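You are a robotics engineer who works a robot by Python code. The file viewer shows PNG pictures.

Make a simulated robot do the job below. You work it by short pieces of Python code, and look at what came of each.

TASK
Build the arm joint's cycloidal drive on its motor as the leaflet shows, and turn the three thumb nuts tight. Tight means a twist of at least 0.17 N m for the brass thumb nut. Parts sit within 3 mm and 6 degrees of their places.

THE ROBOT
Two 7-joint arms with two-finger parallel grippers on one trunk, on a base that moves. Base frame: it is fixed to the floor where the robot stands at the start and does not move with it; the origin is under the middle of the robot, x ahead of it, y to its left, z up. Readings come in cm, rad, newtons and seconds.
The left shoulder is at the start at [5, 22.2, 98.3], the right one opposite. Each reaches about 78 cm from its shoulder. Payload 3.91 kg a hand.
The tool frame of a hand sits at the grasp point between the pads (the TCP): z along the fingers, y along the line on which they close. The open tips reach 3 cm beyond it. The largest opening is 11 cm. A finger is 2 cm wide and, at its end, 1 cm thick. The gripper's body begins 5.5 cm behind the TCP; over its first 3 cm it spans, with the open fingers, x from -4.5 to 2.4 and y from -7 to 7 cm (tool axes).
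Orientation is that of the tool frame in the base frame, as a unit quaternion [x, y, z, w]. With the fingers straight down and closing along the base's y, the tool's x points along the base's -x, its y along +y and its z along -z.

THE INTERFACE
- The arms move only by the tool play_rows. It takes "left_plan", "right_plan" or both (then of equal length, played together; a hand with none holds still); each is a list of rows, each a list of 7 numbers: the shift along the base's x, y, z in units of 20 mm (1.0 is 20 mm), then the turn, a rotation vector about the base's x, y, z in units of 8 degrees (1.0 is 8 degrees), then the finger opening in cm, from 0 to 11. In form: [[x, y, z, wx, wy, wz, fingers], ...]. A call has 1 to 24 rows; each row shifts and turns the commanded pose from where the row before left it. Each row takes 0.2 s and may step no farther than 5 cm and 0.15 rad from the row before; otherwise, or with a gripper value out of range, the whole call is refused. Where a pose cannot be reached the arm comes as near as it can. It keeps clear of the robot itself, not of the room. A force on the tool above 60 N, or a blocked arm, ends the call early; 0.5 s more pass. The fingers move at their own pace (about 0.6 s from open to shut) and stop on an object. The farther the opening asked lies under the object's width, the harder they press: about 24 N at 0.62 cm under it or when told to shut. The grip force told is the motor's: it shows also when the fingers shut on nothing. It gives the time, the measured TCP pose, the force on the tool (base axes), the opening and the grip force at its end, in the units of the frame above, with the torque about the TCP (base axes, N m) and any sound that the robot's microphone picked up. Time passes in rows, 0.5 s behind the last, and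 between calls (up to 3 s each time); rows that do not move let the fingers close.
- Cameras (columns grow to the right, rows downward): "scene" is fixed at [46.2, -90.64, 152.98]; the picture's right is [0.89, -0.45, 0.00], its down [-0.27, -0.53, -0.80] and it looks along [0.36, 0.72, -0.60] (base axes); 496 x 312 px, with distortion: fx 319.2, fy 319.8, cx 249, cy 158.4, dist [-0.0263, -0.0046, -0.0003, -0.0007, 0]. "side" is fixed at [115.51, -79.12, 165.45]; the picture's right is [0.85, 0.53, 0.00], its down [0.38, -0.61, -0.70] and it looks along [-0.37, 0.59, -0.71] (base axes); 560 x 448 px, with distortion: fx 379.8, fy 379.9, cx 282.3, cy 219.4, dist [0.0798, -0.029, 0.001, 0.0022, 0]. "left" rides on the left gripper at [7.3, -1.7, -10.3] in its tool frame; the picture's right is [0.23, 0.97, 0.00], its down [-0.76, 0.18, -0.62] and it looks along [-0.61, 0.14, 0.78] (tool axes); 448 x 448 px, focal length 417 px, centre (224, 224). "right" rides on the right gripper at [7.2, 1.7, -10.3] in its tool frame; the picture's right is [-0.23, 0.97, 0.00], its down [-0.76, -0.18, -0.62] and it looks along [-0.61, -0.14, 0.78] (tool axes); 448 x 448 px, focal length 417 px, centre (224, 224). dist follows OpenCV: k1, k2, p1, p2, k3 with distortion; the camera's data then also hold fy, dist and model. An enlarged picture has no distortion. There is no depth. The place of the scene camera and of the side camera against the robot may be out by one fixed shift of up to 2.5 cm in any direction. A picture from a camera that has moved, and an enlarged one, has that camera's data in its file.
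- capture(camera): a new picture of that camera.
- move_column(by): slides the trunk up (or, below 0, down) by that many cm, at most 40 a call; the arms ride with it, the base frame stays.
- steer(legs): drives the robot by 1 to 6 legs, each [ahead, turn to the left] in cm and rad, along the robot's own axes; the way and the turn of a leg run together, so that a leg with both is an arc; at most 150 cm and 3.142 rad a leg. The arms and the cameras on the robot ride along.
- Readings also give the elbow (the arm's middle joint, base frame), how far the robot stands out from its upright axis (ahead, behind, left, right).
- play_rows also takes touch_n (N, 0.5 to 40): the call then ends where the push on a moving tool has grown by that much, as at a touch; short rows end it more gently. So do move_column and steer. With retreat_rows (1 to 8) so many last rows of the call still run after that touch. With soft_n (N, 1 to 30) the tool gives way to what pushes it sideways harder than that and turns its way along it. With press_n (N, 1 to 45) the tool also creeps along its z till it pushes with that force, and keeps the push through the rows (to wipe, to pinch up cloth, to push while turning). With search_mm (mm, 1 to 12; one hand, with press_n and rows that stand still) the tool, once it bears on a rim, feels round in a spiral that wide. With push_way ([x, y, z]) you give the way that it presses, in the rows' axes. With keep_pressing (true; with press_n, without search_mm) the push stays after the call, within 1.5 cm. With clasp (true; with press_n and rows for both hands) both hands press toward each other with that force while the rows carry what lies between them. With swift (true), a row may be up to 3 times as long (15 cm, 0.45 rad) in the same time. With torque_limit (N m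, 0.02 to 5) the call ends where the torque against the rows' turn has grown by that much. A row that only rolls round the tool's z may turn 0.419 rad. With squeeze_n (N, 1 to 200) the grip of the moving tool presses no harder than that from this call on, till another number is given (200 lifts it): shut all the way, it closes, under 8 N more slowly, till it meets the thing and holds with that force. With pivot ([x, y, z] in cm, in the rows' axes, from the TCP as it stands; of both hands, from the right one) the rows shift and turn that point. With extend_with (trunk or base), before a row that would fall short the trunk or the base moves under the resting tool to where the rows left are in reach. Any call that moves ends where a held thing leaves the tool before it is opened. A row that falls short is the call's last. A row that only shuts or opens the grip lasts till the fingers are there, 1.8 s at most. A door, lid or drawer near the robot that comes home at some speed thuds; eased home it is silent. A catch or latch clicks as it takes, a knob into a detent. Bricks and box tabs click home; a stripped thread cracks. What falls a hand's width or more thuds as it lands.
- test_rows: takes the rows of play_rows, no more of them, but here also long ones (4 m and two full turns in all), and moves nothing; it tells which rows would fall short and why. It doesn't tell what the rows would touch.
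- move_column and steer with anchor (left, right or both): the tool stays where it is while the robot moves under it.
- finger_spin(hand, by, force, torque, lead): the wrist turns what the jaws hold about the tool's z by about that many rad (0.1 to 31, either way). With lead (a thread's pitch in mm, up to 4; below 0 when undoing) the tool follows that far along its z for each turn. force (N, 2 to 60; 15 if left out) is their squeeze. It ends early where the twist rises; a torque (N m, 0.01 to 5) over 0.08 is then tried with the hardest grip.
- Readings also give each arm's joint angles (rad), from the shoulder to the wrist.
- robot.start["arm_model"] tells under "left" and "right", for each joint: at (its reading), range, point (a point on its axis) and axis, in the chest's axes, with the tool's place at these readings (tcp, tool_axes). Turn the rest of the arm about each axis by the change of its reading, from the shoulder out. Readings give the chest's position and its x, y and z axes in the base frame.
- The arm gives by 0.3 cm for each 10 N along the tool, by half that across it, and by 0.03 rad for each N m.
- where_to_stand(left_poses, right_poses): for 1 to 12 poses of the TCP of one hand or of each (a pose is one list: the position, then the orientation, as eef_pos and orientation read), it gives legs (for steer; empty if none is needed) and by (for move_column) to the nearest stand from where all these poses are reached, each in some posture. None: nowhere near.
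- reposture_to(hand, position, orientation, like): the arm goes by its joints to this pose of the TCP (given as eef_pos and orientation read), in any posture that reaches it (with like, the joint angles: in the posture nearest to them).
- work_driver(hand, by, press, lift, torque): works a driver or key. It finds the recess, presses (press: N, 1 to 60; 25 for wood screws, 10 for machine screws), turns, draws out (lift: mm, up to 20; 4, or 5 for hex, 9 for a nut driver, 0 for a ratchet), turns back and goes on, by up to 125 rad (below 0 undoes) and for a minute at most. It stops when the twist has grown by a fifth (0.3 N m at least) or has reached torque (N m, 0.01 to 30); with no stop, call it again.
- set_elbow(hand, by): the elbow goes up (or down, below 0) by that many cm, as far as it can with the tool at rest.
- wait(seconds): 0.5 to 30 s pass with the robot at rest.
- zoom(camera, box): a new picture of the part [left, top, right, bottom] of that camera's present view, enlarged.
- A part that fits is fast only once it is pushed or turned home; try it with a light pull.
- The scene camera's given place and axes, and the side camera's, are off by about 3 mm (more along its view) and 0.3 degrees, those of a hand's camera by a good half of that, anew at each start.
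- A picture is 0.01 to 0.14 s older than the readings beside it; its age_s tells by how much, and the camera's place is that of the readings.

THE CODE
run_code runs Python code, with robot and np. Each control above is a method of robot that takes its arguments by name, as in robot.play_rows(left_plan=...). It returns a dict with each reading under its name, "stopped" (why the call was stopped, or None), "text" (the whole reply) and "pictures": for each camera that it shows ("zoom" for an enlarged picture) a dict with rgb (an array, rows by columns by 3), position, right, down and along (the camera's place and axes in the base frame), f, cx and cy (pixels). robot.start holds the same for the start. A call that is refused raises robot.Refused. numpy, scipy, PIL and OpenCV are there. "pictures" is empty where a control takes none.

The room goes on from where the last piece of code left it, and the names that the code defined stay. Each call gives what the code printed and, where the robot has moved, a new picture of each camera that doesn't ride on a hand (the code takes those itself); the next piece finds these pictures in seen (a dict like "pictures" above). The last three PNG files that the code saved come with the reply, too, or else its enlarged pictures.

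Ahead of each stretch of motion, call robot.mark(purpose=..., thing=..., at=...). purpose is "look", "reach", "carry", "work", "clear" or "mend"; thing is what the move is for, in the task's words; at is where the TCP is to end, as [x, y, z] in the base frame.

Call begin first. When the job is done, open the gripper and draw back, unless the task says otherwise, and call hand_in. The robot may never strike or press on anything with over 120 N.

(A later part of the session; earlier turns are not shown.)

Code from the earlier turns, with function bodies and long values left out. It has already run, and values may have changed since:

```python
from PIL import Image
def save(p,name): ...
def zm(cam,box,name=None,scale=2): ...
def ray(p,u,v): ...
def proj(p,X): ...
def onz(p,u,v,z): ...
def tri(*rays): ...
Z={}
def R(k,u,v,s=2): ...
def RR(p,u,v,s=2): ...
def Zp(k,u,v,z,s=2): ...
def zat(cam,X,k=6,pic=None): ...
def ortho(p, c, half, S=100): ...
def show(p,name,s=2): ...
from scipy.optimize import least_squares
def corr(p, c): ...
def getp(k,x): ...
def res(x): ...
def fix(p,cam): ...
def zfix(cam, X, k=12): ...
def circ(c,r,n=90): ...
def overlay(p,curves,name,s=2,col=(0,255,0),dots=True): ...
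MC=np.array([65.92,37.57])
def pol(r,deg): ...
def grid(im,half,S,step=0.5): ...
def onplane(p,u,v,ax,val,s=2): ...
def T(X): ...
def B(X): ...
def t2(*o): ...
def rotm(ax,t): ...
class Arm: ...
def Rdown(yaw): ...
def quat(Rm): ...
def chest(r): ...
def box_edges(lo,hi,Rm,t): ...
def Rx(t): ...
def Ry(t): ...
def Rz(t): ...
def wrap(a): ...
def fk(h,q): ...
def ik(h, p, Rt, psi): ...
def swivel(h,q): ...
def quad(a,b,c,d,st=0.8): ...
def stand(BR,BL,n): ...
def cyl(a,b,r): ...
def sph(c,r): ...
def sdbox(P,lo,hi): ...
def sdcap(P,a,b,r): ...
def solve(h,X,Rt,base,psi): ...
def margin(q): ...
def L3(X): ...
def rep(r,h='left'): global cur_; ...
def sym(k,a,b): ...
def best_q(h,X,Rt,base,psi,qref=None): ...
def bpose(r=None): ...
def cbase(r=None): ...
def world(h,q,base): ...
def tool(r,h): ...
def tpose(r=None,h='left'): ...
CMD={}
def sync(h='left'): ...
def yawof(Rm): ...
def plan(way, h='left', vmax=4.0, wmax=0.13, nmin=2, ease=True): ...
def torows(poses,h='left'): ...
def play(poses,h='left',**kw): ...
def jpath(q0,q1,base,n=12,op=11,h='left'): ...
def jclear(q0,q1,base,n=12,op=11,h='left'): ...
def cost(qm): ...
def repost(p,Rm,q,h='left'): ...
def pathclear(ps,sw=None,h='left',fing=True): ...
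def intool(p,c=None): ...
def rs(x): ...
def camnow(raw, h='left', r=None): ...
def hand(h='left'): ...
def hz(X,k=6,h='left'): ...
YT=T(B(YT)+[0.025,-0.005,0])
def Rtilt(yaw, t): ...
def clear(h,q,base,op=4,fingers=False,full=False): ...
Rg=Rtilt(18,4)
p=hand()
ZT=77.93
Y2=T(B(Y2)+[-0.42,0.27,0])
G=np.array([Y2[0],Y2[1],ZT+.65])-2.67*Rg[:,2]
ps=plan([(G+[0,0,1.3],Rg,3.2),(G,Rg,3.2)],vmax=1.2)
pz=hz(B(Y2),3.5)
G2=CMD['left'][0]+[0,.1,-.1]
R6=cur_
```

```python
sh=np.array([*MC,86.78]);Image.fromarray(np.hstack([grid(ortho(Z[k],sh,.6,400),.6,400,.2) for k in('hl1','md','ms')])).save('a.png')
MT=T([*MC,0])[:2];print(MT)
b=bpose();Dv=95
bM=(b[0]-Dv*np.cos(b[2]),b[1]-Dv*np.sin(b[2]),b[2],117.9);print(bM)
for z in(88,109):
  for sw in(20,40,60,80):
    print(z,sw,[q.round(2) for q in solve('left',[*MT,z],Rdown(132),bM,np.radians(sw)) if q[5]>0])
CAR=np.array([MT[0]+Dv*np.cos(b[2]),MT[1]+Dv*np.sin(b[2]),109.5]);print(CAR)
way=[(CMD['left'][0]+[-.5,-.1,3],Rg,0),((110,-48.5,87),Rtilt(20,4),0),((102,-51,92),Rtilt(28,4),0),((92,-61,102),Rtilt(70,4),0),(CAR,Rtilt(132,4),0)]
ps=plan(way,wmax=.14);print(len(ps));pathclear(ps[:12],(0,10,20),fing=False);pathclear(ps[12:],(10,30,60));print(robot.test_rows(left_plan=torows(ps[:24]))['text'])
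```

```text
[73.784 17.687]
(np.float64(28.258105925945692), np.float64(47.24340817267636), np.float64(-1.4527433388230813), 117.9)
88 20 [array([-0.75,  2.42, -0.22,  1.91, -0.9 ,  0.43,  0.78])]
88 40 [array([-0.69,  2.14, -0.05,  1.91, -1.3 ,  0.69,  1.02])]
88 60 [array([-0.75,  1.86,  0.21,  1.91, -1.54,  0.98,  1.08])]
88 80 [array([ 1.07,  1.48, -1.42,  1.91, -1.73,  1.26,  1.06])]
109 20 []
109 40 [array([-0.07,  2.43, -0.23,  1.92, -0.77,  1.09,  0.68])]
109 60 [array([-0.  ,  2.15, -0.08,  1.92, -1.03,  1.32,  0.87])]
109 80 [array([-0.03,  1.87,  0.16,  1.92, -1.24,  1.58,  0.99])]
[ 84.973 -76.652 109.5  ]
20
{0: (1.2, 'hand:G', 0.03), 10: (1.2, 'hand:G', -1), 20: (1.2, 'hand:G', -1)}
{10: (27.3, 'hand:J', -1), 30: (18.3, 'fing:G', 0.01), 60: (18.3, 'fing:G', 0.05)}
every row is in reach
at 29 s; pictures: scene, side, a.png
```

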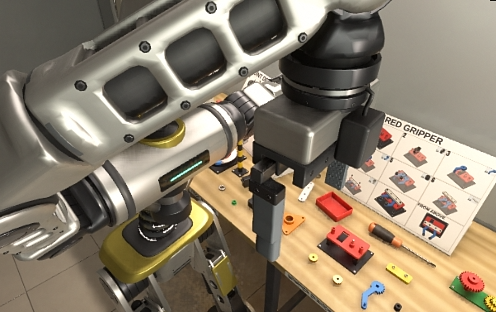

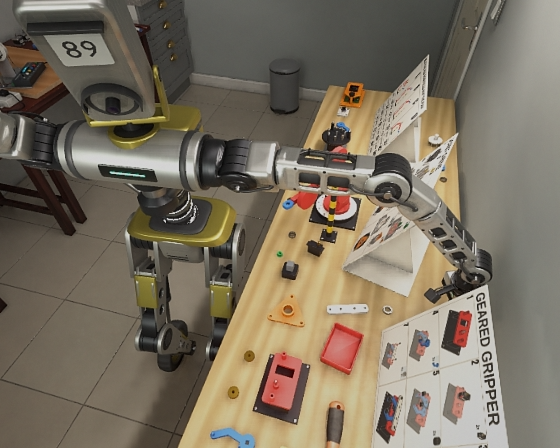

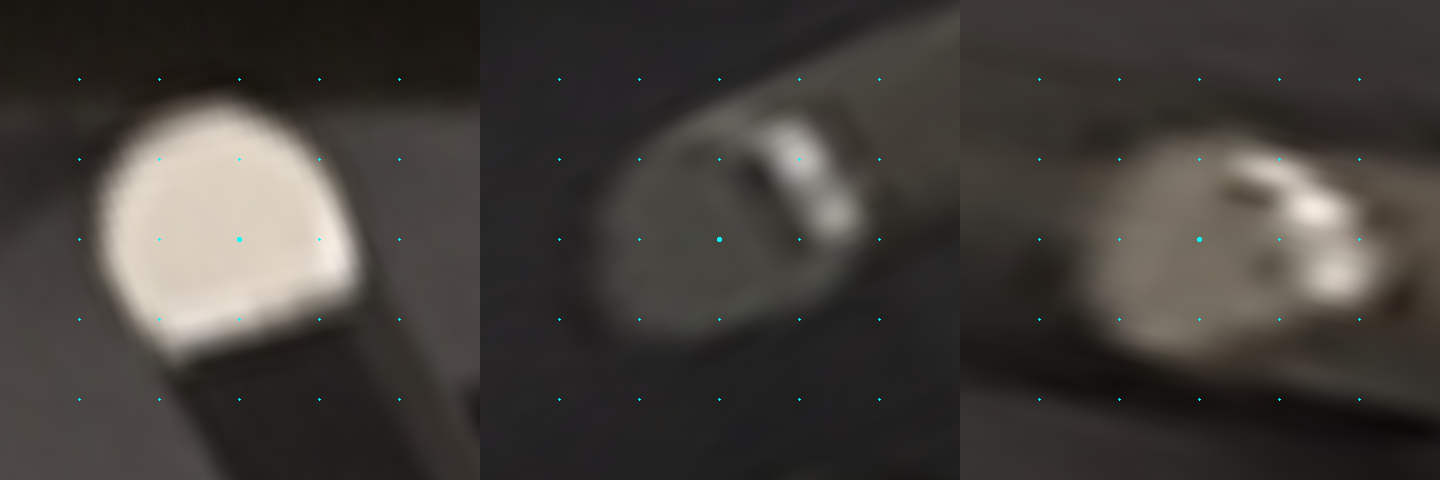

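```python
robot.mark(purpose='carry',thing='yellow cam',at=L3(B([*MT,88.2])))
r=play(ps)
pc=hz(B(tpose()[0]+tpose()[1]@[0,0,2.3]),5);show(pc,'a.png')
print(clear('left',np.array(r['left_joint angles']),cbase(),1.4,True,True),T(r['left_elbow']))
```

```text
t 33.6 stop None | tcp [ 84.94 -76.7  109.48] yaw 132.3 z [-0.046  0.05  -0.998] F [0.4, 0.4, 0.1] M [0.0, 0.0, 0.04] w 1.35 19.9
   q [-0.133  2.496 -0.236  1.848 -0.628  1.133  0.583] sw 35 base [ 39.45 -47.1 ] -83.2 chest [ 39.62 -46.73 117.89] [44.4, 29.3, 50.1, 34.1]
    ["left joints allow a turn about the tool's z of: [4.014, -2.443]"]
{'hand:wall': 26.3, 'hand:J': 33.6, 'upper:J': 33.9, 'fing:J': 35.0} [ 81.19  -52.131 140.93 ]
at 34 s; pictures: scene, side, a.png
```

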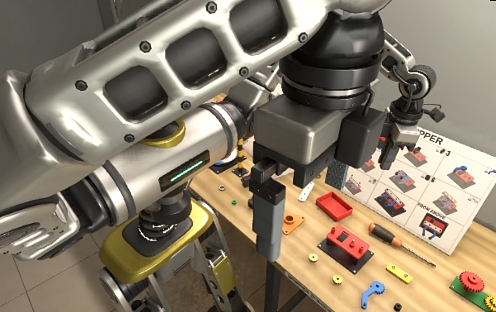

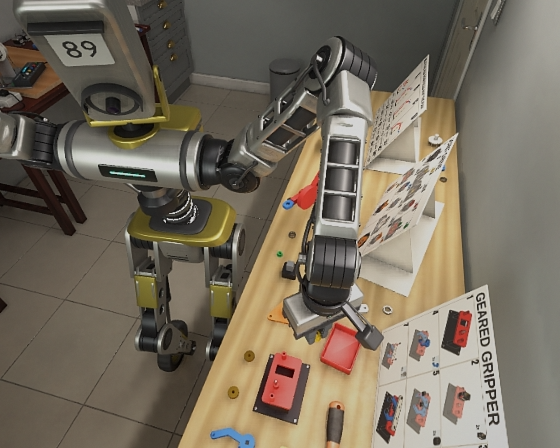

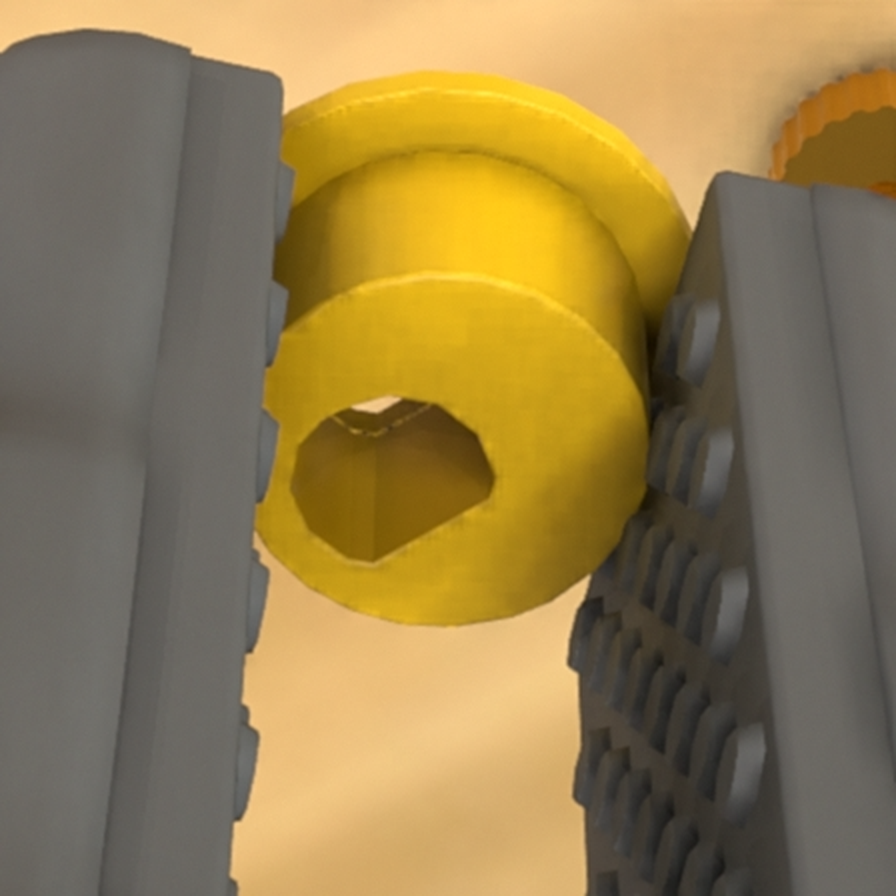

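```python
Z['y7']=pc;R7=cur_
def drive(legs,**kw):
    c0=cbase();r=rep(robot.steer(legs=[[float(a),float(b)] for a,b in legs],**kw));sync()
    if r['stopped']:print(r['stopped'])
    return r
r=drive([[-95,0]])
p=hand();show(p,'a.png')
Z['m1']=hz([*MC,86.5],2.6);overlay(Z['m1'],[circ((*(MC+pol(3.3,28.9+k*360/7)),86.93),.3,16) for k in range(7)]+[circ((*(MC+pol(4.7,16.2+k*120)),88.56),.2,12) for k in range(3)]+[circ((*MC,86.8),.29,20)],'b.png');
```

```text
t 38.4 stop None | tcp [ 73.65  17.24 109.49] yaw 132.2 z [-0.044  0.051 -0.998] F [0.0, 0.2, 0.5] M [0.02, 0.04, -0.05] w 1.35 19.6
   q [-0.133  2.499 -0.236  1.852 -0.632  1.127  0.583] sw 35 base [28.28 46.72] -82.9 chest [ 28.33  46.89 117.77] [44.4, 29.3, 50.0, 34.1]
at 38 s; pictures: scene, side, a.png, b.png
```

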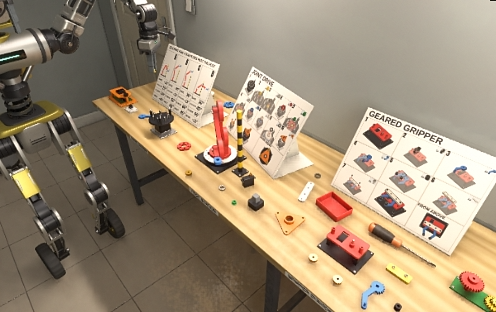

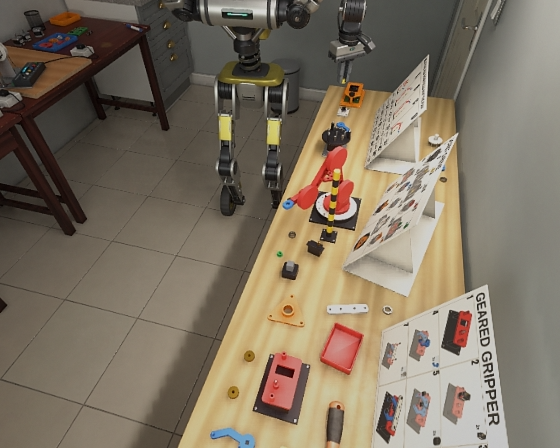

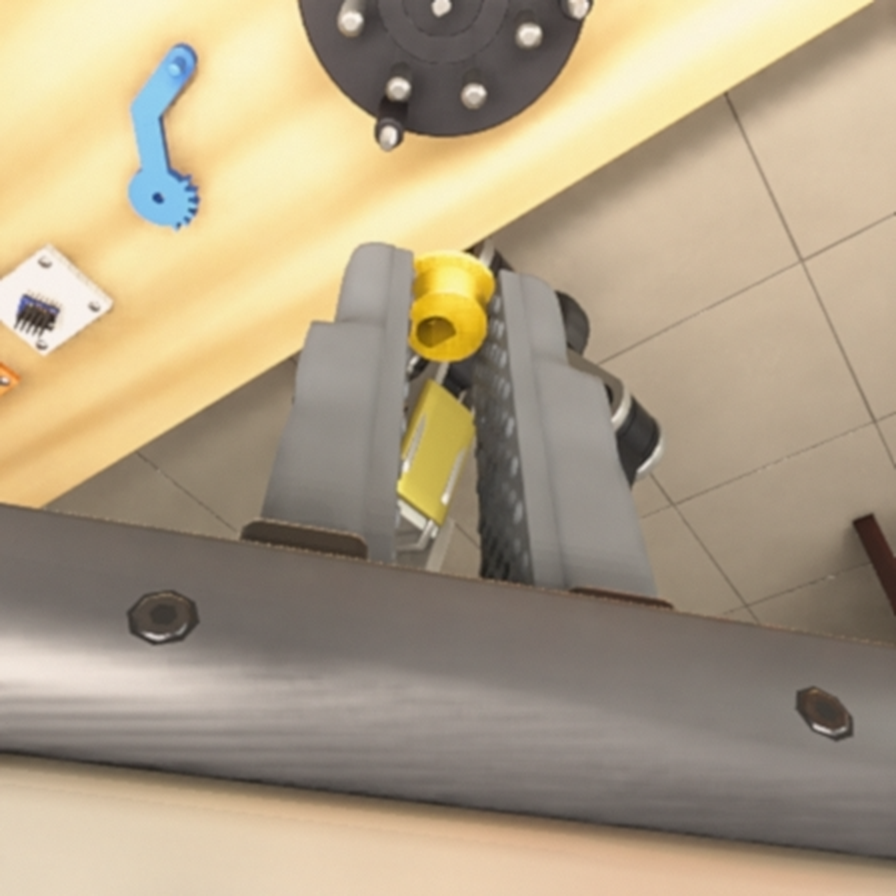

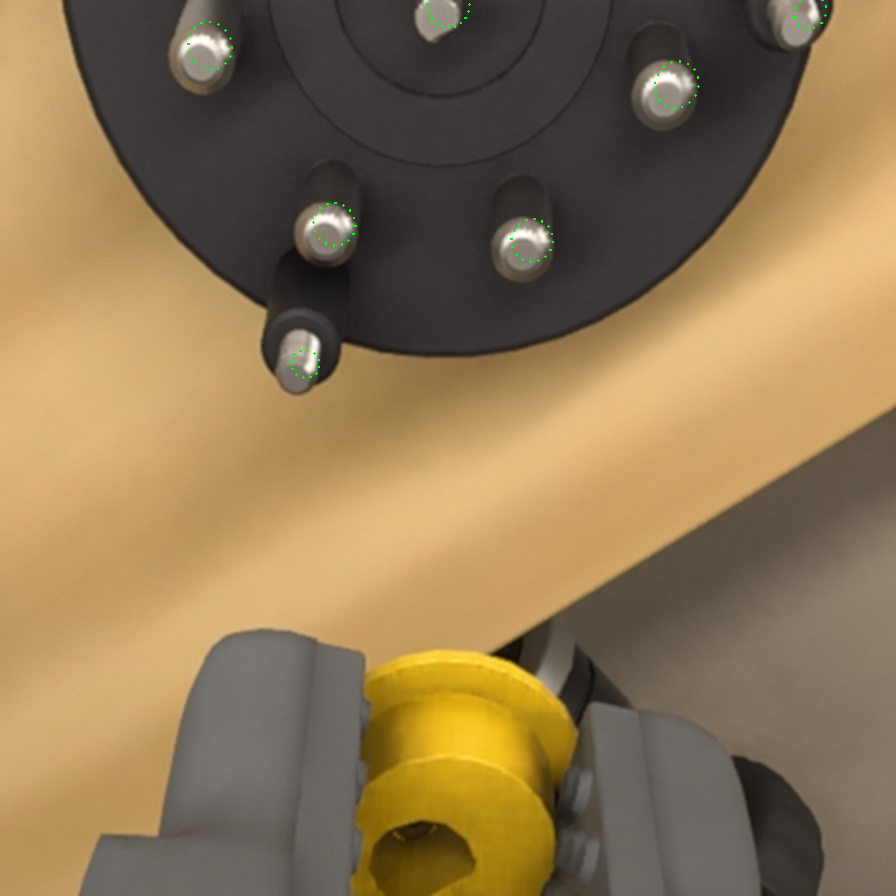

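```python
from scipy.ndimage import map_coordinates,gaussian_filter
def incam(p,pose):
    # the hand picture, with the camera placed as if the tool stood at pose (bench coordinates)
    q=intool(p);pp,Rm=pose
    q['position']=pp+Rm@q['position']
    for k in('right','down','along'):q[k]=Rm@q[k]
    return q
def tcam(p):
    q=dict(p)
    for k in('position','right','down','along'):q[k]=T(p[k])
    return q
def edges(p,P,Tn,w=8,sig=1.0,pol=0):
    # P points, Tn tangents (3D); returns the found edge pixels, normals, strengths
    im=gaussian_filter(np.asarray(p['rgb']).astype(np.float32),(sig,sig,0));q=proj(p,P);t=proj(p,P+1e-3*Tn)-q;t/=np.linalg.norm(t,axis=1)[:,None];n=np.stack([t[:,1],-t[:,0]],1)
    s=np.arange(-w,w+.01,.25);S=0
    for o in(-1.5,0,1.5):
        pts=q[:,None]+s[None,:,None]*n[:,None]+o*t[:,None]
        S=S+np.stack([map_coordinates(im[...,c],[pts[...,1],pts[...,0]],order=1,mode='nearest') for c in range(3)],-1)/3
    g=np.linalg.norm(np.gradient(S,axis=1),axis=2)*4;i=np.clip((g*np.exp(-(s/w)**2*.5)).argmax(1),2,len(s)-3);k=np.arange(len(q))
    a,b,c=g[k,i-2],g[k,i],g[k,i+2];d=np.clip(.5*(a-c)/np.minimum(a-2*b+c,-1e-6),-1,1)*.5
    H,W=im.shape[:2];ok=(q[:,0]>w)&(q[:,0]<W-w)&(q[:,1]>w)&(q[:,1]<H-w)
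    return q+(s[i]+d)[:,None]*n,n,b*ok
def fitm(pics,model,x0,ws=(10,5,3,2),gmin=2.0,prior=None,verbose=True):
    # model(x,j)->(points,tangents) for picture j
    x=np.array(x0,float)
    for w in ws:
        E=[edges(p,*model(x,j),w=w) for j,p in enumerate(pics)]
        def f(y):
            r=[(((proj(p,model(y,j)[0])-E[j][0])*E[j][1]).sum(1))[E[j][2]>gmin] for j,p in enumerate(pics)]
            return np.concatenate(r+([prior(y)] if prior else []))
        s=least_squares(f,x,loss='cauchy',f_scale=max(.6,w/5),x_scale='jac');x=s.x
    if verbose:print('fit',x.round(3),'n',len(s.fun),'med',np.median(np.abs(s.fun)).round(2))
    return x
def arc(c,r,a0=0,a1=360,n=60):
    t=np.radians(np.linspace(a0,a1,n,endpoint=(a1-a0)%360!=0));return np.stack([c[0]+r*np.cos(t),c[1]+r*np.sin(t),np.full(n,c[2])],1),np.stack([-np.sin(t),np.cos(t),0*t],1)
def seg(a,b,n=10):
    a,b=np.array(a,float),np.array(b,float);return np.linspace(a,b,n),np.tile((b-a)/np.linalg.norm(b-a),(n,1))
def cat(*L):return np.vstack([a for a,b in L]),np.vstack([b for a,b in L])
def camaz(p,X):d=np.array(p['position'])[:2]-np.array(X)[:2];return np.degrees(np.arctan2(d[1],d[0]))
def cam_model(c,flat,sgn,rc=.712,rb=.343,df=.235,e=.2,az=0,zb=None,rf=.91,hid=True):
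    # c: centre of the top face; flat: direction of the flat's normal; sgn +1 yellow, -1 green
    c=np.array(c,float);bo=c-np.r_[pol(e,flat+90*sgn),0];n=np.r_[pol(1,flat),0];t=np.r_[pol(1,flat+90),0]
    L=[arc(c,rc,az-55,az+65,30),arc(c,rc,az+120,az+250,30)] if hid else [arc(c,rc)]
    L+=[arc(bo,rb,flat+55,flat+305,40),seg(bo+n*df-t*.19,bo+n*df+t*.19,16)]
    if zb is not None:L+=[arc((c[0],c[1],zb),rf,az-40,az+50,30)]
    return cat(*L)
GP=tpose(R6);p7=incam(Z['y7'],GP);az=camaz(p7,Y2)
c0=onz(p7,447/2,448/2,ZT+.95);print(c0,az)
m=lambda x,j:cam_model((x[0],x[1],ZT+.95),x[2],1,x[3],x[4],x[5],x[6],az,x[7],.91)
xy=fitm([p7],m,[c0[0],c0[1],66,.712,.343,.235,.2,ZT]);overlay(p7,[m(xy,0)[0]],'a.png')
for k in('y2','y4','y5'):
    pk=tcam(Z[k]);c1=YT if k=='y2' else Y2;a2=camaz(pk,c1)
    print(k,end=' ');fitm([pk],lambda x,j:cam_model((x[0],x[1],ZT+.95),x[2],1,x[3],x[4],x[5],x[6],a2,x[7],x[8],False),[c1[0],c1[1],63,.712,.343,.235,.2,ZT,.91],ws=(16,10,5,3))
```

```text
[115.166 -47.333  78.88 ] -150.7627645780476
fit [115.217 -47.342  66.139   0.715   0.348   0.233   0.189  77.85 ] n 142 med 0.33
y2 fit [106.797 -47.5    60.105   0.714   0.345   0.234   0.201  78.055   0.945] n 146 med 0.3
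y4 fit [115.385 -47.308  64.296   0.709   0.35    0.234   0.193  78.045   0.957] n 145 med 0.4
y5 fit [115.351 -47.365  64.747   0.715   0.344   0.238   0.201  78.045   0.946] n 143 med 0.28
at 38 s; pictures: a.png
```

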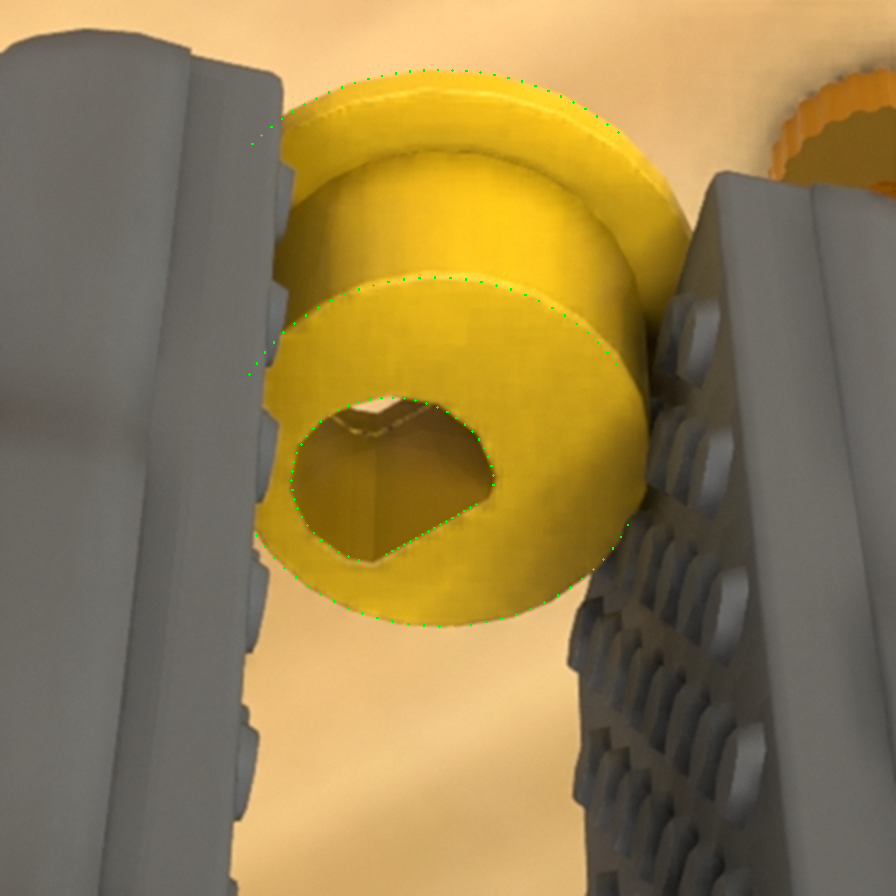

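```python
def held(GP,X,ang):
    # part frame (origin X, z up, x at angle ang) in the tool frame
    return GP[1].T@(np.array(X)-GP[0]),GP[1].T@Rz(np.radians(ang))
def toolfor(H,X,ang):
    Rm=Rz(np.radians(ang))@H[1].T;return np.array(X,float)-Rm@H[0],Rm
HCAM=.96
bo=np.r_[xy[:2]-pol(.195,xy[2]+90),ZT]
HY=held(GP,bo,xy[2]);print(HY)   # origin: bore at the cam's underside
MT=MT+T([-.11,.08,0])[:2]*0
mm=np.mean([onz(tcam(Z['m1']),u/2,v/2,86.93)[:2]-T([*(MC+pol(3.3,28.9+k*360/7)),0])[:2] for k,(u,v) in zip((1,2,3,4),((201,58),(325,237),(521,253),(664,96)))],0);print(mm)
MT=MT+mm
P1,R1=toolfor(HY,[*MT,86.8+2.6],182);print(P1,yawof(R1))
ps=plan([(P1,R1,0)]);pathclear(ps);r=play(ps)
p=hand();show(p,'a.png')
Z['m2']=hz(B([*MT,86.8]),1.7);show(Z['m2'],'b.png');Z['m2s']=hz(B([*MT,86.8]),6);show(Z['m2s'],'c.png');R2=cur_
```

```text
(array([-0.036, -0.128,  3.311]), array([[-0.669,  0.74 , -0.068],
       [ 0.742,  0.671, -0.002],
       [ 0.044, -0.052, -0.998]]))
[-0.057  0.216]
[73.812 17.62  92.7  ] 134.14111217069984
{35: (15.2, 'fing:P', 0.09)}
t 40.2 stop None | tcp [73.85 17.59 92.54] yaw 134.2 z [-0.044  0.047 -0.998] F [0.0, -0.1, 0.0] M [-0.02, -0.02, -0.03] w 1.35 19.1
   q [-0.531  2.243 -0.15   1.909 -1.019  0.77   0.859] sw 37 base [28.27 46.71] -82.9 chest [ 28.33  46.89 117.76] [44.4, 29.3, 52.4, 34.1]
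    ["left joints allow a turn about the tool's z of: [4.014, -2.443]"]
at 40 s; pictures: scene, side, a.png, b.png, c.png
```

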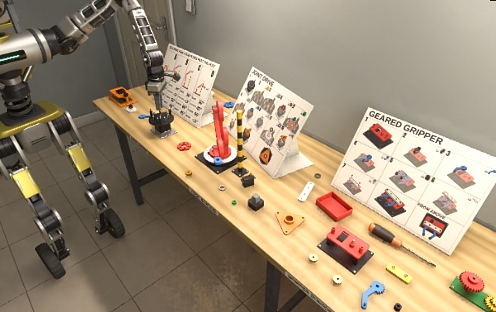

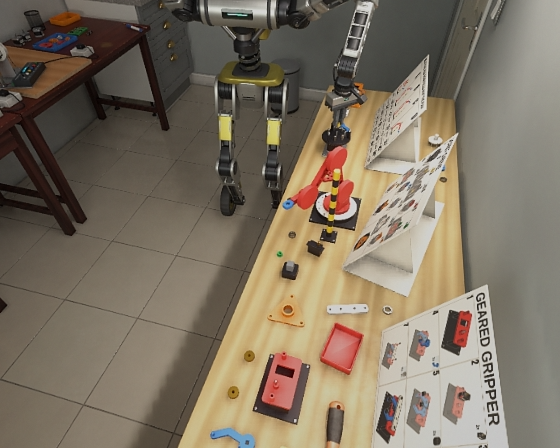

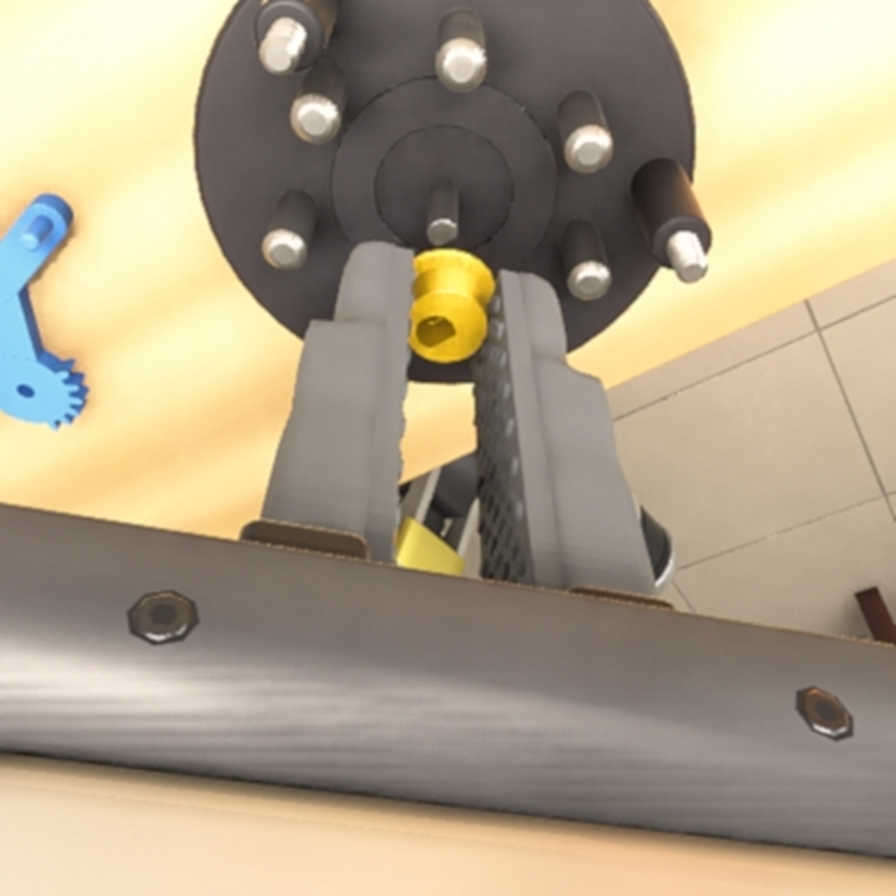

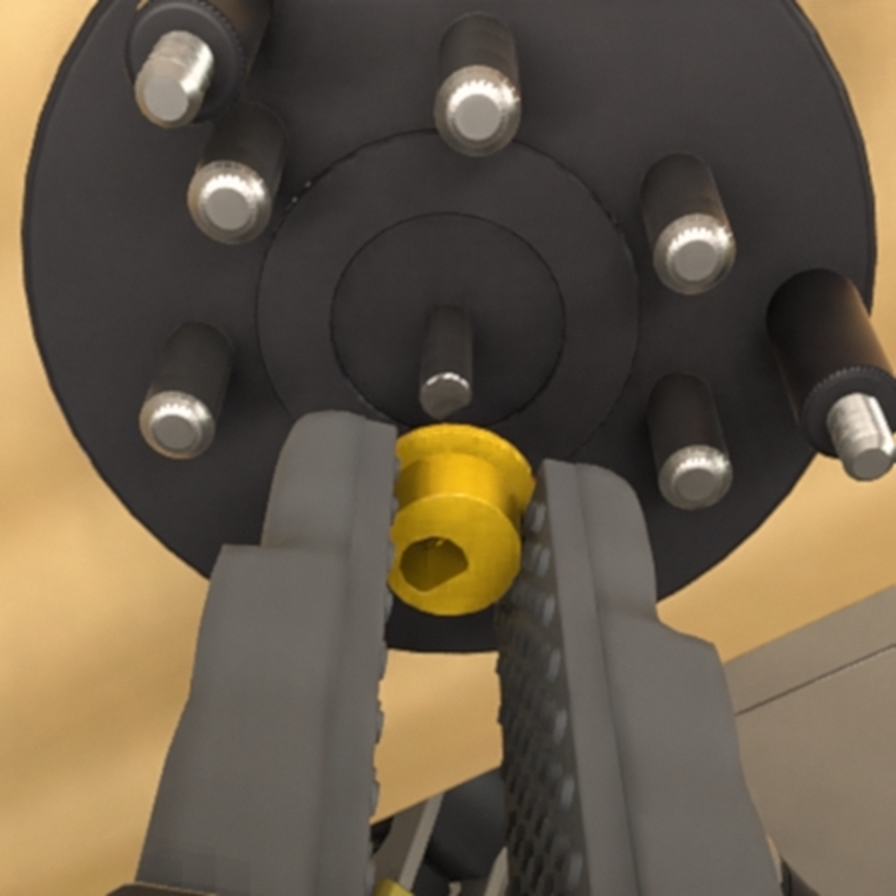

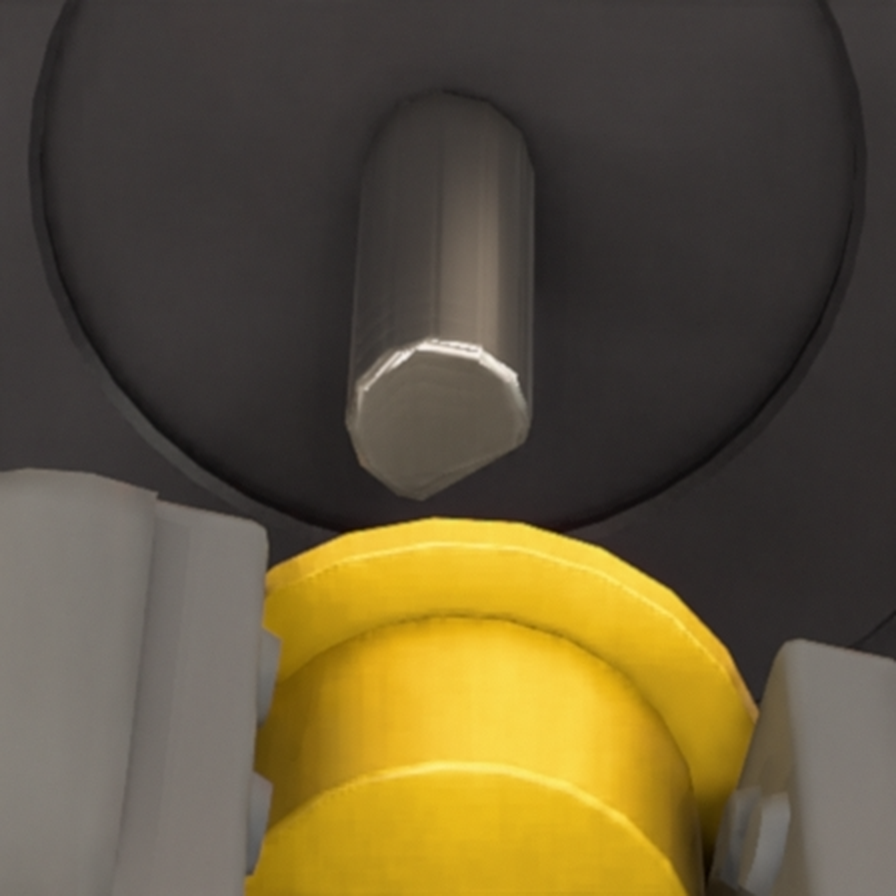

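```python
PA=12.7+np.arange(7)*360/7;SA=np.array([0,120,240.])
def pinpos(x,k,Rr=3.3):return np.r_[x[:2]+pol(Rr,PA[k]+x[3]),x[2]]
def tile(imgs,name,s=220):
    ims=[i.resize((s,s),Image.LANCZOS) for i in imgs];o=Image.new('RGB',(s*len(ims),s))
    for i,a in enumerate(ims):o.paste(a,(i*s,0))
    o.save(name)
pts={'p2':(232,205),'p1':(175,429),'p6':(477,114),'p5':(694,260),'p4':(694,483),'s0':(165,97),'s2':(869,460)}
pm2=tcam(Z['m2']);out=[];CEN={};TIL={}
for n,(u,v) in pts.items():
    z=86.93 if n[0]=='p' else 88.56
    X=onz(pm2,u/2,v/2,z);pk=tcam(hz(B(X),6));TIL[n]=pk
    f=fitm([pk],lambda x,j:arc((x[0],x[1],z),x[2],n=40),[X[0],X[1],.225 if n[0]=='p' else .185],ws=(5,3,2),verbose=False);CEN[n]=np.r_[f[:2],z]
    d=f[:2]-MT;print(n,f.round(3),round(np.hypot(*d),3),round(np.degrees(np.arctan2(d[1],d[0])),1))
    q=(proj(pk,CEN[n])*2).astype(int);out.append(overlay(pk,[arc(CEN[n],f[2],n=30)[0]],None).crop((q[0]-150,q[1]-150,q[0]+150,q[1]+150)))
tile(out,'a.png')
ps2=tcam(Z['m2s']);X=onz(ps2,440/2,425/2,86.8);print(X)
Image.fromarray(grid(ortho(ps2,X,.5,600),.5,600,.1)).save('b.png')
```

```text
p2 [77.004 18.625  0.224] 3.356 12.4
p1 [75.235 20.849  0.231] 3.309 62.9
p6 [76.37  15.845  0.222] 3.35 -37.9
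p5 [73.812 14.608  0.225] 3.297 -88.5
p4 [71.269 15.861  0.247] 3.195 -140.3
s0 [78.473 17.896  0.197] 4.747 -0.1
s2 [71.469 13.839  0.196] 4.649 -119.1
[73.813 17.879 86.8  ]
at 40 s; pictures: a.png, b.png
```

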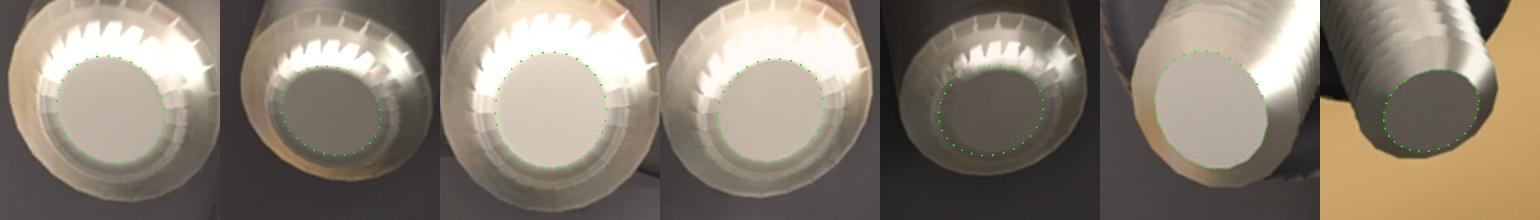

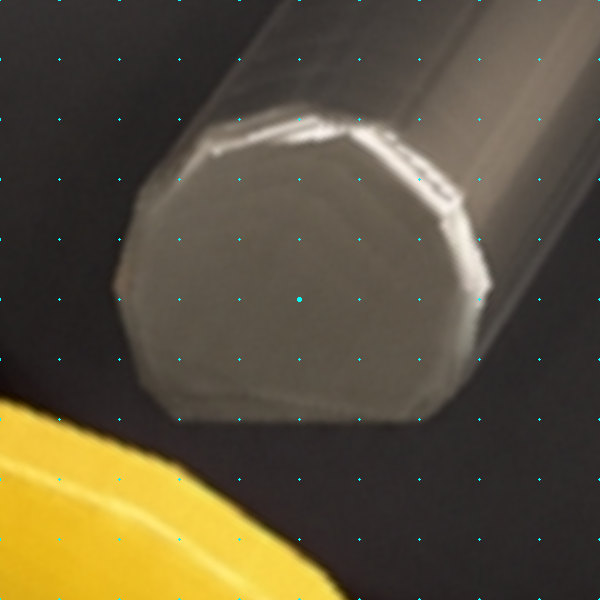

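```python
PA=(270+np.arange(7)*360/7)%360;PA=np.sort(PA);print(PA)
idx={'p2':0,'p1':1,'p6':6,'p5':5,'p4':4}
def rr(x):
    o=[]
    for n,X in CEN.items():
        Y=np.r_[x[:2]+pol(3.3,PA[idx[n]]+x[3]),x[2]] if n[0]=='p' else np.r_[x[:2]+pol(x[4],SA[int(n[1])]+x[3]),x[2]+x[5]]
        o+=list((proj(TIL[n],Y)-proj(TIL[n],X))/(3 if n=='p4' else 1))
    return o
s_=least_squares(rr,[*MT,86.93,0,4.7,1.63]);print(s_.x,s_.fun.round(1));MX=s_.x
# shaft top centre: ray through the fitted centre, met with the motor axis
Xs=X+[.005,-.005,0];o,d=ray(ps2,*proj(ps2,Xs));Xa,e=tri((o,d),(np.r_[MX[:2],0],np.array([0,0,1.])));print('shaft top',Xa,e)
def toolof(pk):
    # tool pose that goes with a corrected hand picture in bench coordinates
    c=intool(pk);A=np.stack([pk['right'],pk['down'],pk['along']],1);C=np.stack([c['right'],c['down'],c['along']],1);Rm=A@C.T
    return pk['position']-Rm@c['position'],Rm
tp=toolof(ps2);print('bore',tp[0]+tp[1]@HY[0],(tp[1]@HY[1]).round(3))
# plate rings
def plate(x,j):return cat(arc((MX[0]+x[0],MX[1]+x[1],x[2]),x[3],n=80),arc((MX[0]+x[0],MX[1]+x[1],x[2]),x[4],n=80))
xp=fitm([pm2],plate,[0,0,84.97,2.5,1.52],ws=(5,3,2),gmin=1,prior=lambda x:x[:2]/.002)
xq=fitm([pm2],lambda x,j:cat(arc((*MX[:2],x[0]),x[1],20,110,40),arc((*MX[:2],x[0]),x[1],-90,-30,30),arc((*MX[:2],x[0]),x[1],150,215,30)),[84.85,5.55],ws=(6,3,2))
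overlay(pm2,[plate(xp,0)[0],arc((*MX[:2],xq[0]),xq[1],n=120)[0]],'a.png');
```

```text
[ 12.857  64.286 115.714 167.143 218.571 270.    321.429]
[73.768 17.917 86.839  0.045  4.698  1.65 ] [ 0.3 -0.4  0.9  0.6 -0.5 -0.5 -0.   0.3  1.4  0.5 -0.3 -0.4 -0.6  0.4]
shaft top [73.766 17.914 86.674] [0.003387589106061298, 0.0033875891060662537]
bore [73.806 17.949 89.294] [[-0.999  0.036 -0.002]
 [-0.036 -0.999  0.004]
 [-0.002  0.004  1.   ]]
fit [ 0.     0.019 84.79   2.463  1.54 ] n 154 med 0.3
fit [84.573  5.513] n 67 med 0.4
at 40 s; pictures: a.png
```

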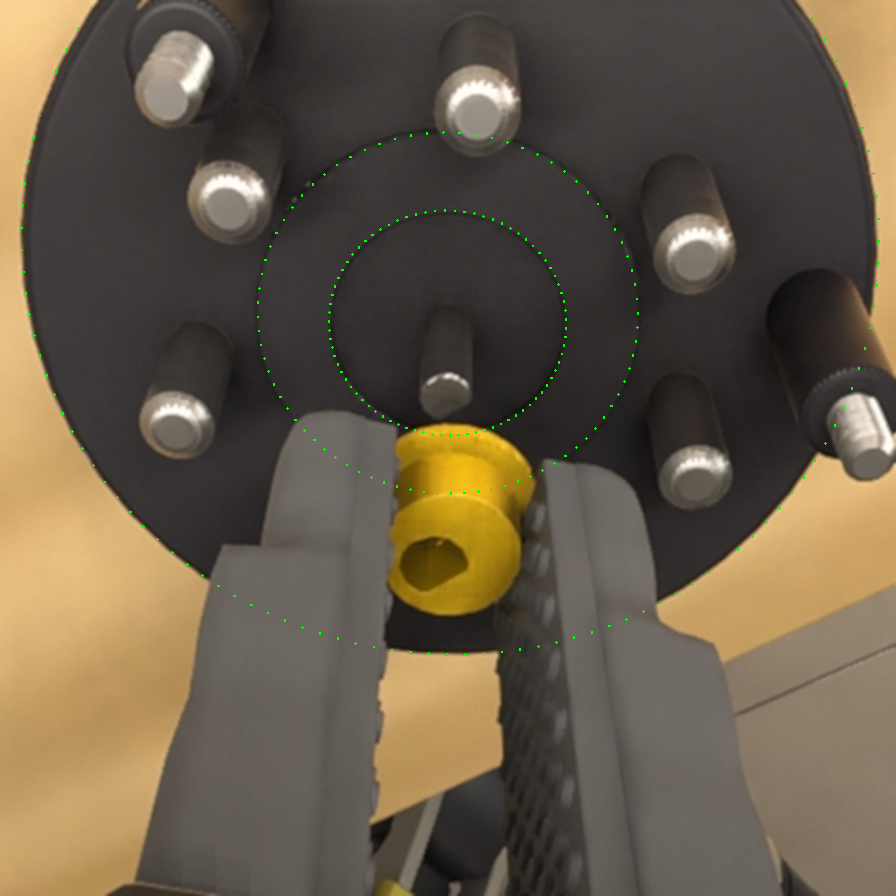

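```python
MX=np.array([73.768,17.917,86.84,0.0])
def visible(pk,X,w,blob=None):
    tp,Rm=toolof(pk);o=np.array(pk['position']);S=o+(np.array(X)-o)*np.linspace(.1,.985,120)[:,None];Pt=(S-tp)@Rm
    d=min(sdbox(Pt,(-1,w/2,0),(1,w/2+1.05,3)).min(),sdbox(Pt,(-1,-w/2-1.05,0),(1,-w/2,3)).min(),sdbox(Pt,(-1,w/2,-6),(1,w/2+1.55,.1)).min(),sdbox(Pt,(-1,-w/2-1.55,-6),(1,-w/2,.1)).min(),sdbox(Pt,(-2.4,-5,-10),(2.4,5,-5.5)).min())
    if blob is not None:
        H,rad,h0,h1=blob;Q=(Pt-H[0])@H[1];d=min(d,np.maximum(np.hypot(Q[:,0],Q[:,1])-rad,np.maximum(h0-Q[:,2],Q[:,2]-h1)).min())
    u=proj(pk,X);return d>.3 and 14<u[0]<434 and 14<u[1]<434
def locate(blob=None,name=None,use='ps',skip=()):
    pw=tcam(hand());w=cur_['left_gripper_width'];F={}
    if 'p' in use:F.update({'p%d'%k:np.r_[pol(3.3,PA[k]),0] for k in range(7)})
    if 's' in use:F.update({'s%d'%k:np.r_[pol(4.698,SA[k]),1.65] for k in range(3)})
    obs={};out=[]
    for n,d in F.items():
        X=MX[:3]+d
        if n in skip or not visible(pw,X,w,blob):continue
        pk=tcam(hz(B(X),6));r0=.224 if n[0]=='p' else .196;best=None
        # coarse: best-scoring circle of the known radius
        im=gaussian_filter(np.asarray(pk['rgb']).astype(np.float32).mean(2),1.2);gy,gx=np.gradient(im);C0=proj(pk,arc(X,r0,n=36)[0]);cc=C0.mean(0);nn=C0-cc;nn/=np.linalg.norm(nn,axis=1)[:,None]
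        sh=np.stack(np.meshgrid(np.arange(-34,35),np.arange(-34,35)),-1).reshape(-1,2);Q=C0[None]+sh[:,None]
        g=np.abs(map_coordinates(gx,[Q[...,1],Q[...,0]],order=1)*nn[:,0]+map_coordinates(gy,[Q[...,1],Q[...,0]],order=1)*nn[:,1]);sc=np.sqrt(g).mean(1)
        Qi=(C0-cc)[None]*.7+cc+sh[:,None];sc-=.08*map_coordinates(im,[Qi[...,1],Qi[...,0]],order=1).std(1)
        X1=onz(pk,*(proj(pk,X)+sh[sc.argmax()]),X[2])
        f=fitm([pk],lambda x,j:arc((x[0],x[1],X[2]),r0,n=40),X1[:2],ws=(3,2),verbose=False,gmin=.5);obs[n]=(pk,proj(pk,np.r_[f,X[2]]),d)
        q=(obs[n][1]*2).astype(int);out.append(overlay(pk,[arc(np.r_[f,X[2]],r0,n=30)[0]],None).crop((q[0]-130,q[1]-130,q[0]+130,q[1]+130)))
    s=least_squares(lambda x:np.r_[np.concatenate([proj(pk,x[:3]+Rz(np.radians(x[3]))@d)-uv for pk,uv,d in obs.values()]),(x[3]-MX[3])/.3],MX,loss='cauchy',f_scale=1)
    print('motor',s.x.round(3),list(obs),np.abs(s.fun[:-1]).reshape(-1,2).max(1).round(1))
    if name:tile(out,name,150)
    return s.x,toolof(pw)
def partnow(H,tp,mx):
    # pose of the held part relative to the motor (reference pose MX)
    Rr=Rz(-np.radians(mx[3]));X=Rr@(tp[0]+tp[1]@H[0]-mx[:3])+MX[:3];Rm=Rr@tp[1]@H[1];ang=np.degrees(np.arctan2(Rm[1,0],Rm[0,0]))
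    print('part at',(X[:2]-MX[:2]).round(3),'z %.2f'%X[2],'ang %.1f'%ang,'tilt',Rm[:2,2].round(3));return X,Rm
def aim(H,now,X,ang,level=True):
    # new commanded pose that takes the part from its measured pose to X, ang
    p,Rc,o=CMD['left'];Rg=Rz(np.radians(ang));dR=Rg@now[1].T
    if not level:dR=Rz(np.arctan2(dR[1,0],dR[0,0]))
    Rn=dR@Rc;return p+Rc@H[0]+(np.array(X)-now[0])-Rn@H[0],Rn
now=partnow(HY,tp,MX)
P2,R2_=aim(HY,now,[*MX[:2],86.95],180)
r=play(plan([(P2,R2_,0)],vmax=1.2))
mx,tp=locate((HY,1.1,0,1),'a.png');now=partnow(HY,tp,mx)
Z['r14']=zfix('side',B([*MX[:2],87]),12);show(Z['r14'],'b.png')
```

```text
part at [0.038 0.032] z 89.29 ang -177.9 tilt [-0.002  0.004]
t 41.3 stop None | tcp [73.78 17.56 90.37] yaw 132.1 z [-0.045  0.052 -0.998] F [0.2, -0.1, 0.1] M [-0.04, 0.0, 0.02] w 1.35 19.3
   q [-0.627  2.227 -0.113  1.883 -1.047  0.73   0.838] sw 36 base [28.27 46.71] -82.9 chest [ 28.32  46.88 117.76] [44.4, 29.3, 52.6, 34.1]
    ["left joints allow a turn about the tool's z of: [4.014, -2.618]"]
motor [73.66  17.937 86.911  0.072] ['p0', 'p1', 'p4', 'p5', 'p6', 's0', 's2'] [0.9 3.6 0.6 0.3 0.4 0.3 0.2]
part at [ 0.086 -0.012] z 87.07 ang 179.9 tilt [0.001 0.002]
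at 41 s; pictures: scene, side, a.png, b.png
```

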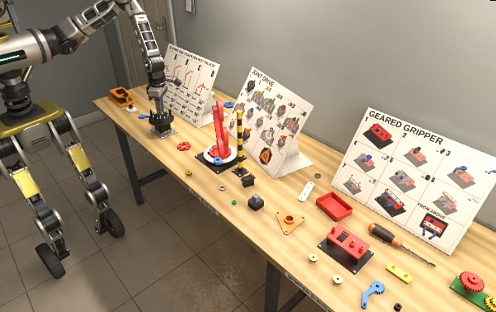

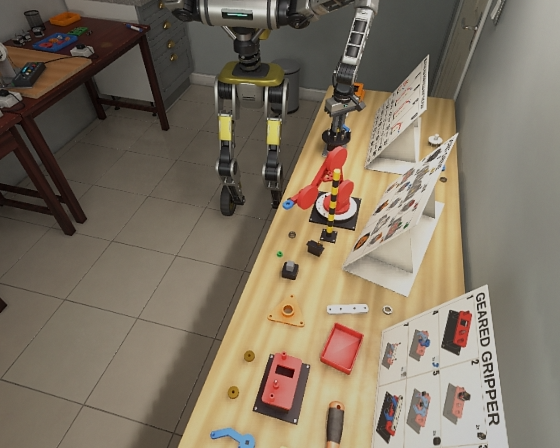

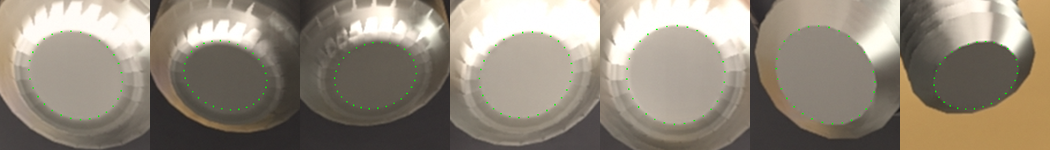

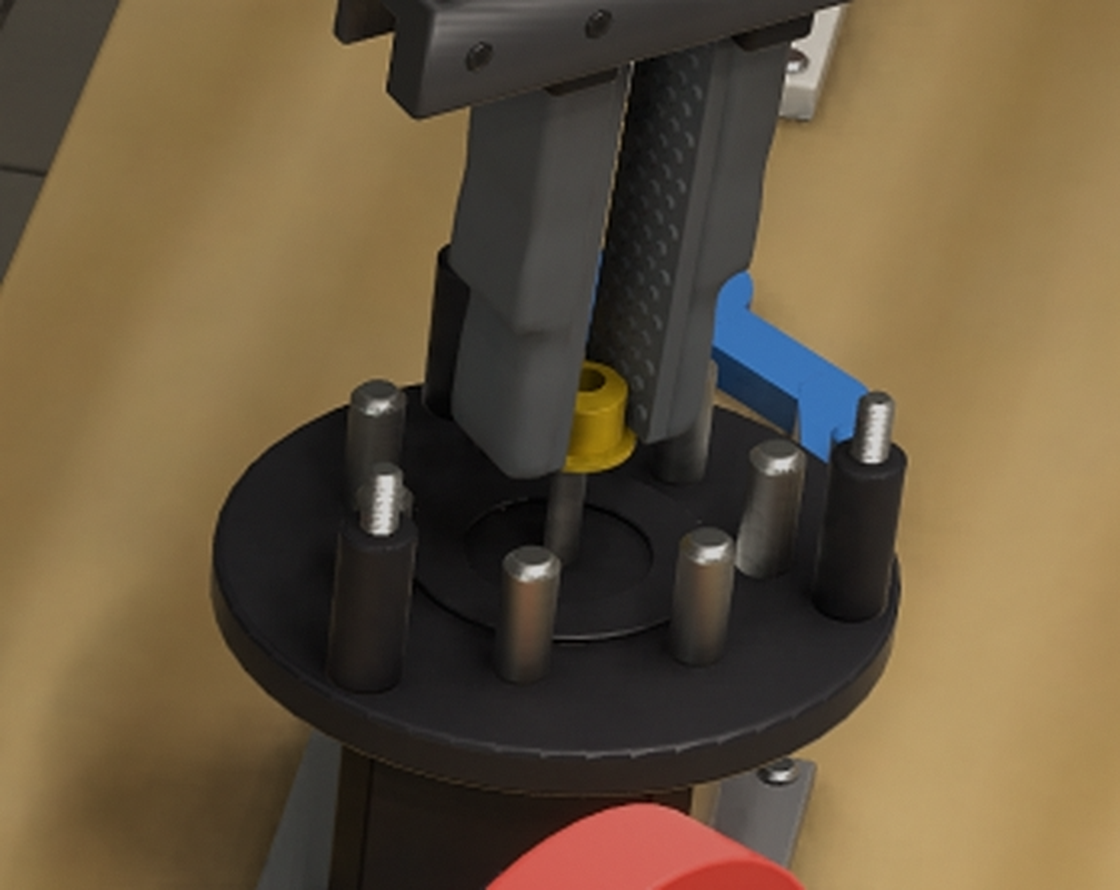

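```python
def fixedview(cam,X,k=12,n=3):
    ps_=[zfix(cam,B(X),k) for i in range(n)];p=tcam(ps_[0]);p['rgb']=np.mean([a['rgb'] for a in ps_],0);return p
def crop(im,p,X,hw,s):
    q=((proj(p,X)+.5)*s).astype(int);return im.crop((q[0]-hw,q[1]-hw,q[0]+hw,q[1]+hw))
pv=fixedview('side',[*MX[:2],87])
def motor_sil(p,mx=None,ks=range(7),ss=range(3)):
    mx=MX if mx is None else mx;L=[]
    for k in ks:
        c=np.r_[mx[:2]+pol(3.3,PA[k]),mx[2]];az=camaz(p,c);L.append(arc(c-[0,0,.17],.42,az+100,az+260,10))
        for sg in(-90,90):L.append(seg(c+np.r_[pol(.42,az+sg),-.35],c+np.r_[pol(.42,az+sg),-1.5],8))
    for k in ss:
        c=np.r_[mx[:2]+pol(4.7,SA[k]),mx[2]];az=camaz(p,c)
        for sg in(-90,90):L.append(seg(c+np.r_[pol(.58,az+sg),.3],c+np.r_[pol(.58,az+sg),-1.5],8))
    return cat(*L)
def shifted(p,d):
    q=dict(p);q['cx']=p['cx']+d[0];q['cy']=p['cy']+d[1];return q
def register(p,model,ws=(10,5,3)):
    d=np.zeros(2)
    for w in ws:
        E=edges(shifted(p,d),*model,w=w);q=proj(p,model[0]);d=least_squares(lambda x:(((q+x-E[0])*E[1]).sum(1))[E[2]>1.5],d,loss='cauchy',f_scale=.6).x
    print('shift px',d.round(2));return shifted(p,d)
def ringm(p):
    az=camaz(p,MX);return cat(motor_sil(p,ks=(0,3,5,6),ss=(0,2)),*[arc(np.r_[MX[:2]+pol(3.3,PA[k]),MX[2]],.224,n=16) for k in(0,3,5,6)])
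pv=register(pv,ringm(pv))
Xp,Rp=now;c=Xp+Rp@[0,.2,0];az=camaz(pv,c)
cur=[ringm(pv)[0],arc(c,.915,az-20,az+100,20)[0],arc(c+[0,0,.13],.915,az-20,az+100,20)[0],arc(c+[0,0,HCAM],.714,az,az+180,20)[0],arc(Xp+[0,0,HCAM],.345,n=16)[0],arc((*MX[:2],86.1),.305,n=12)[0],arc((*MX[:2],85.3),.305,n=12)[0]]
crop(overlay(pv,cur,None,5),pv,[*MX[:2],86.6],520,5).save('a.png')
```

```text
shift px [ 0.47 -0.25]
at 41 s; pictures: a.png
```

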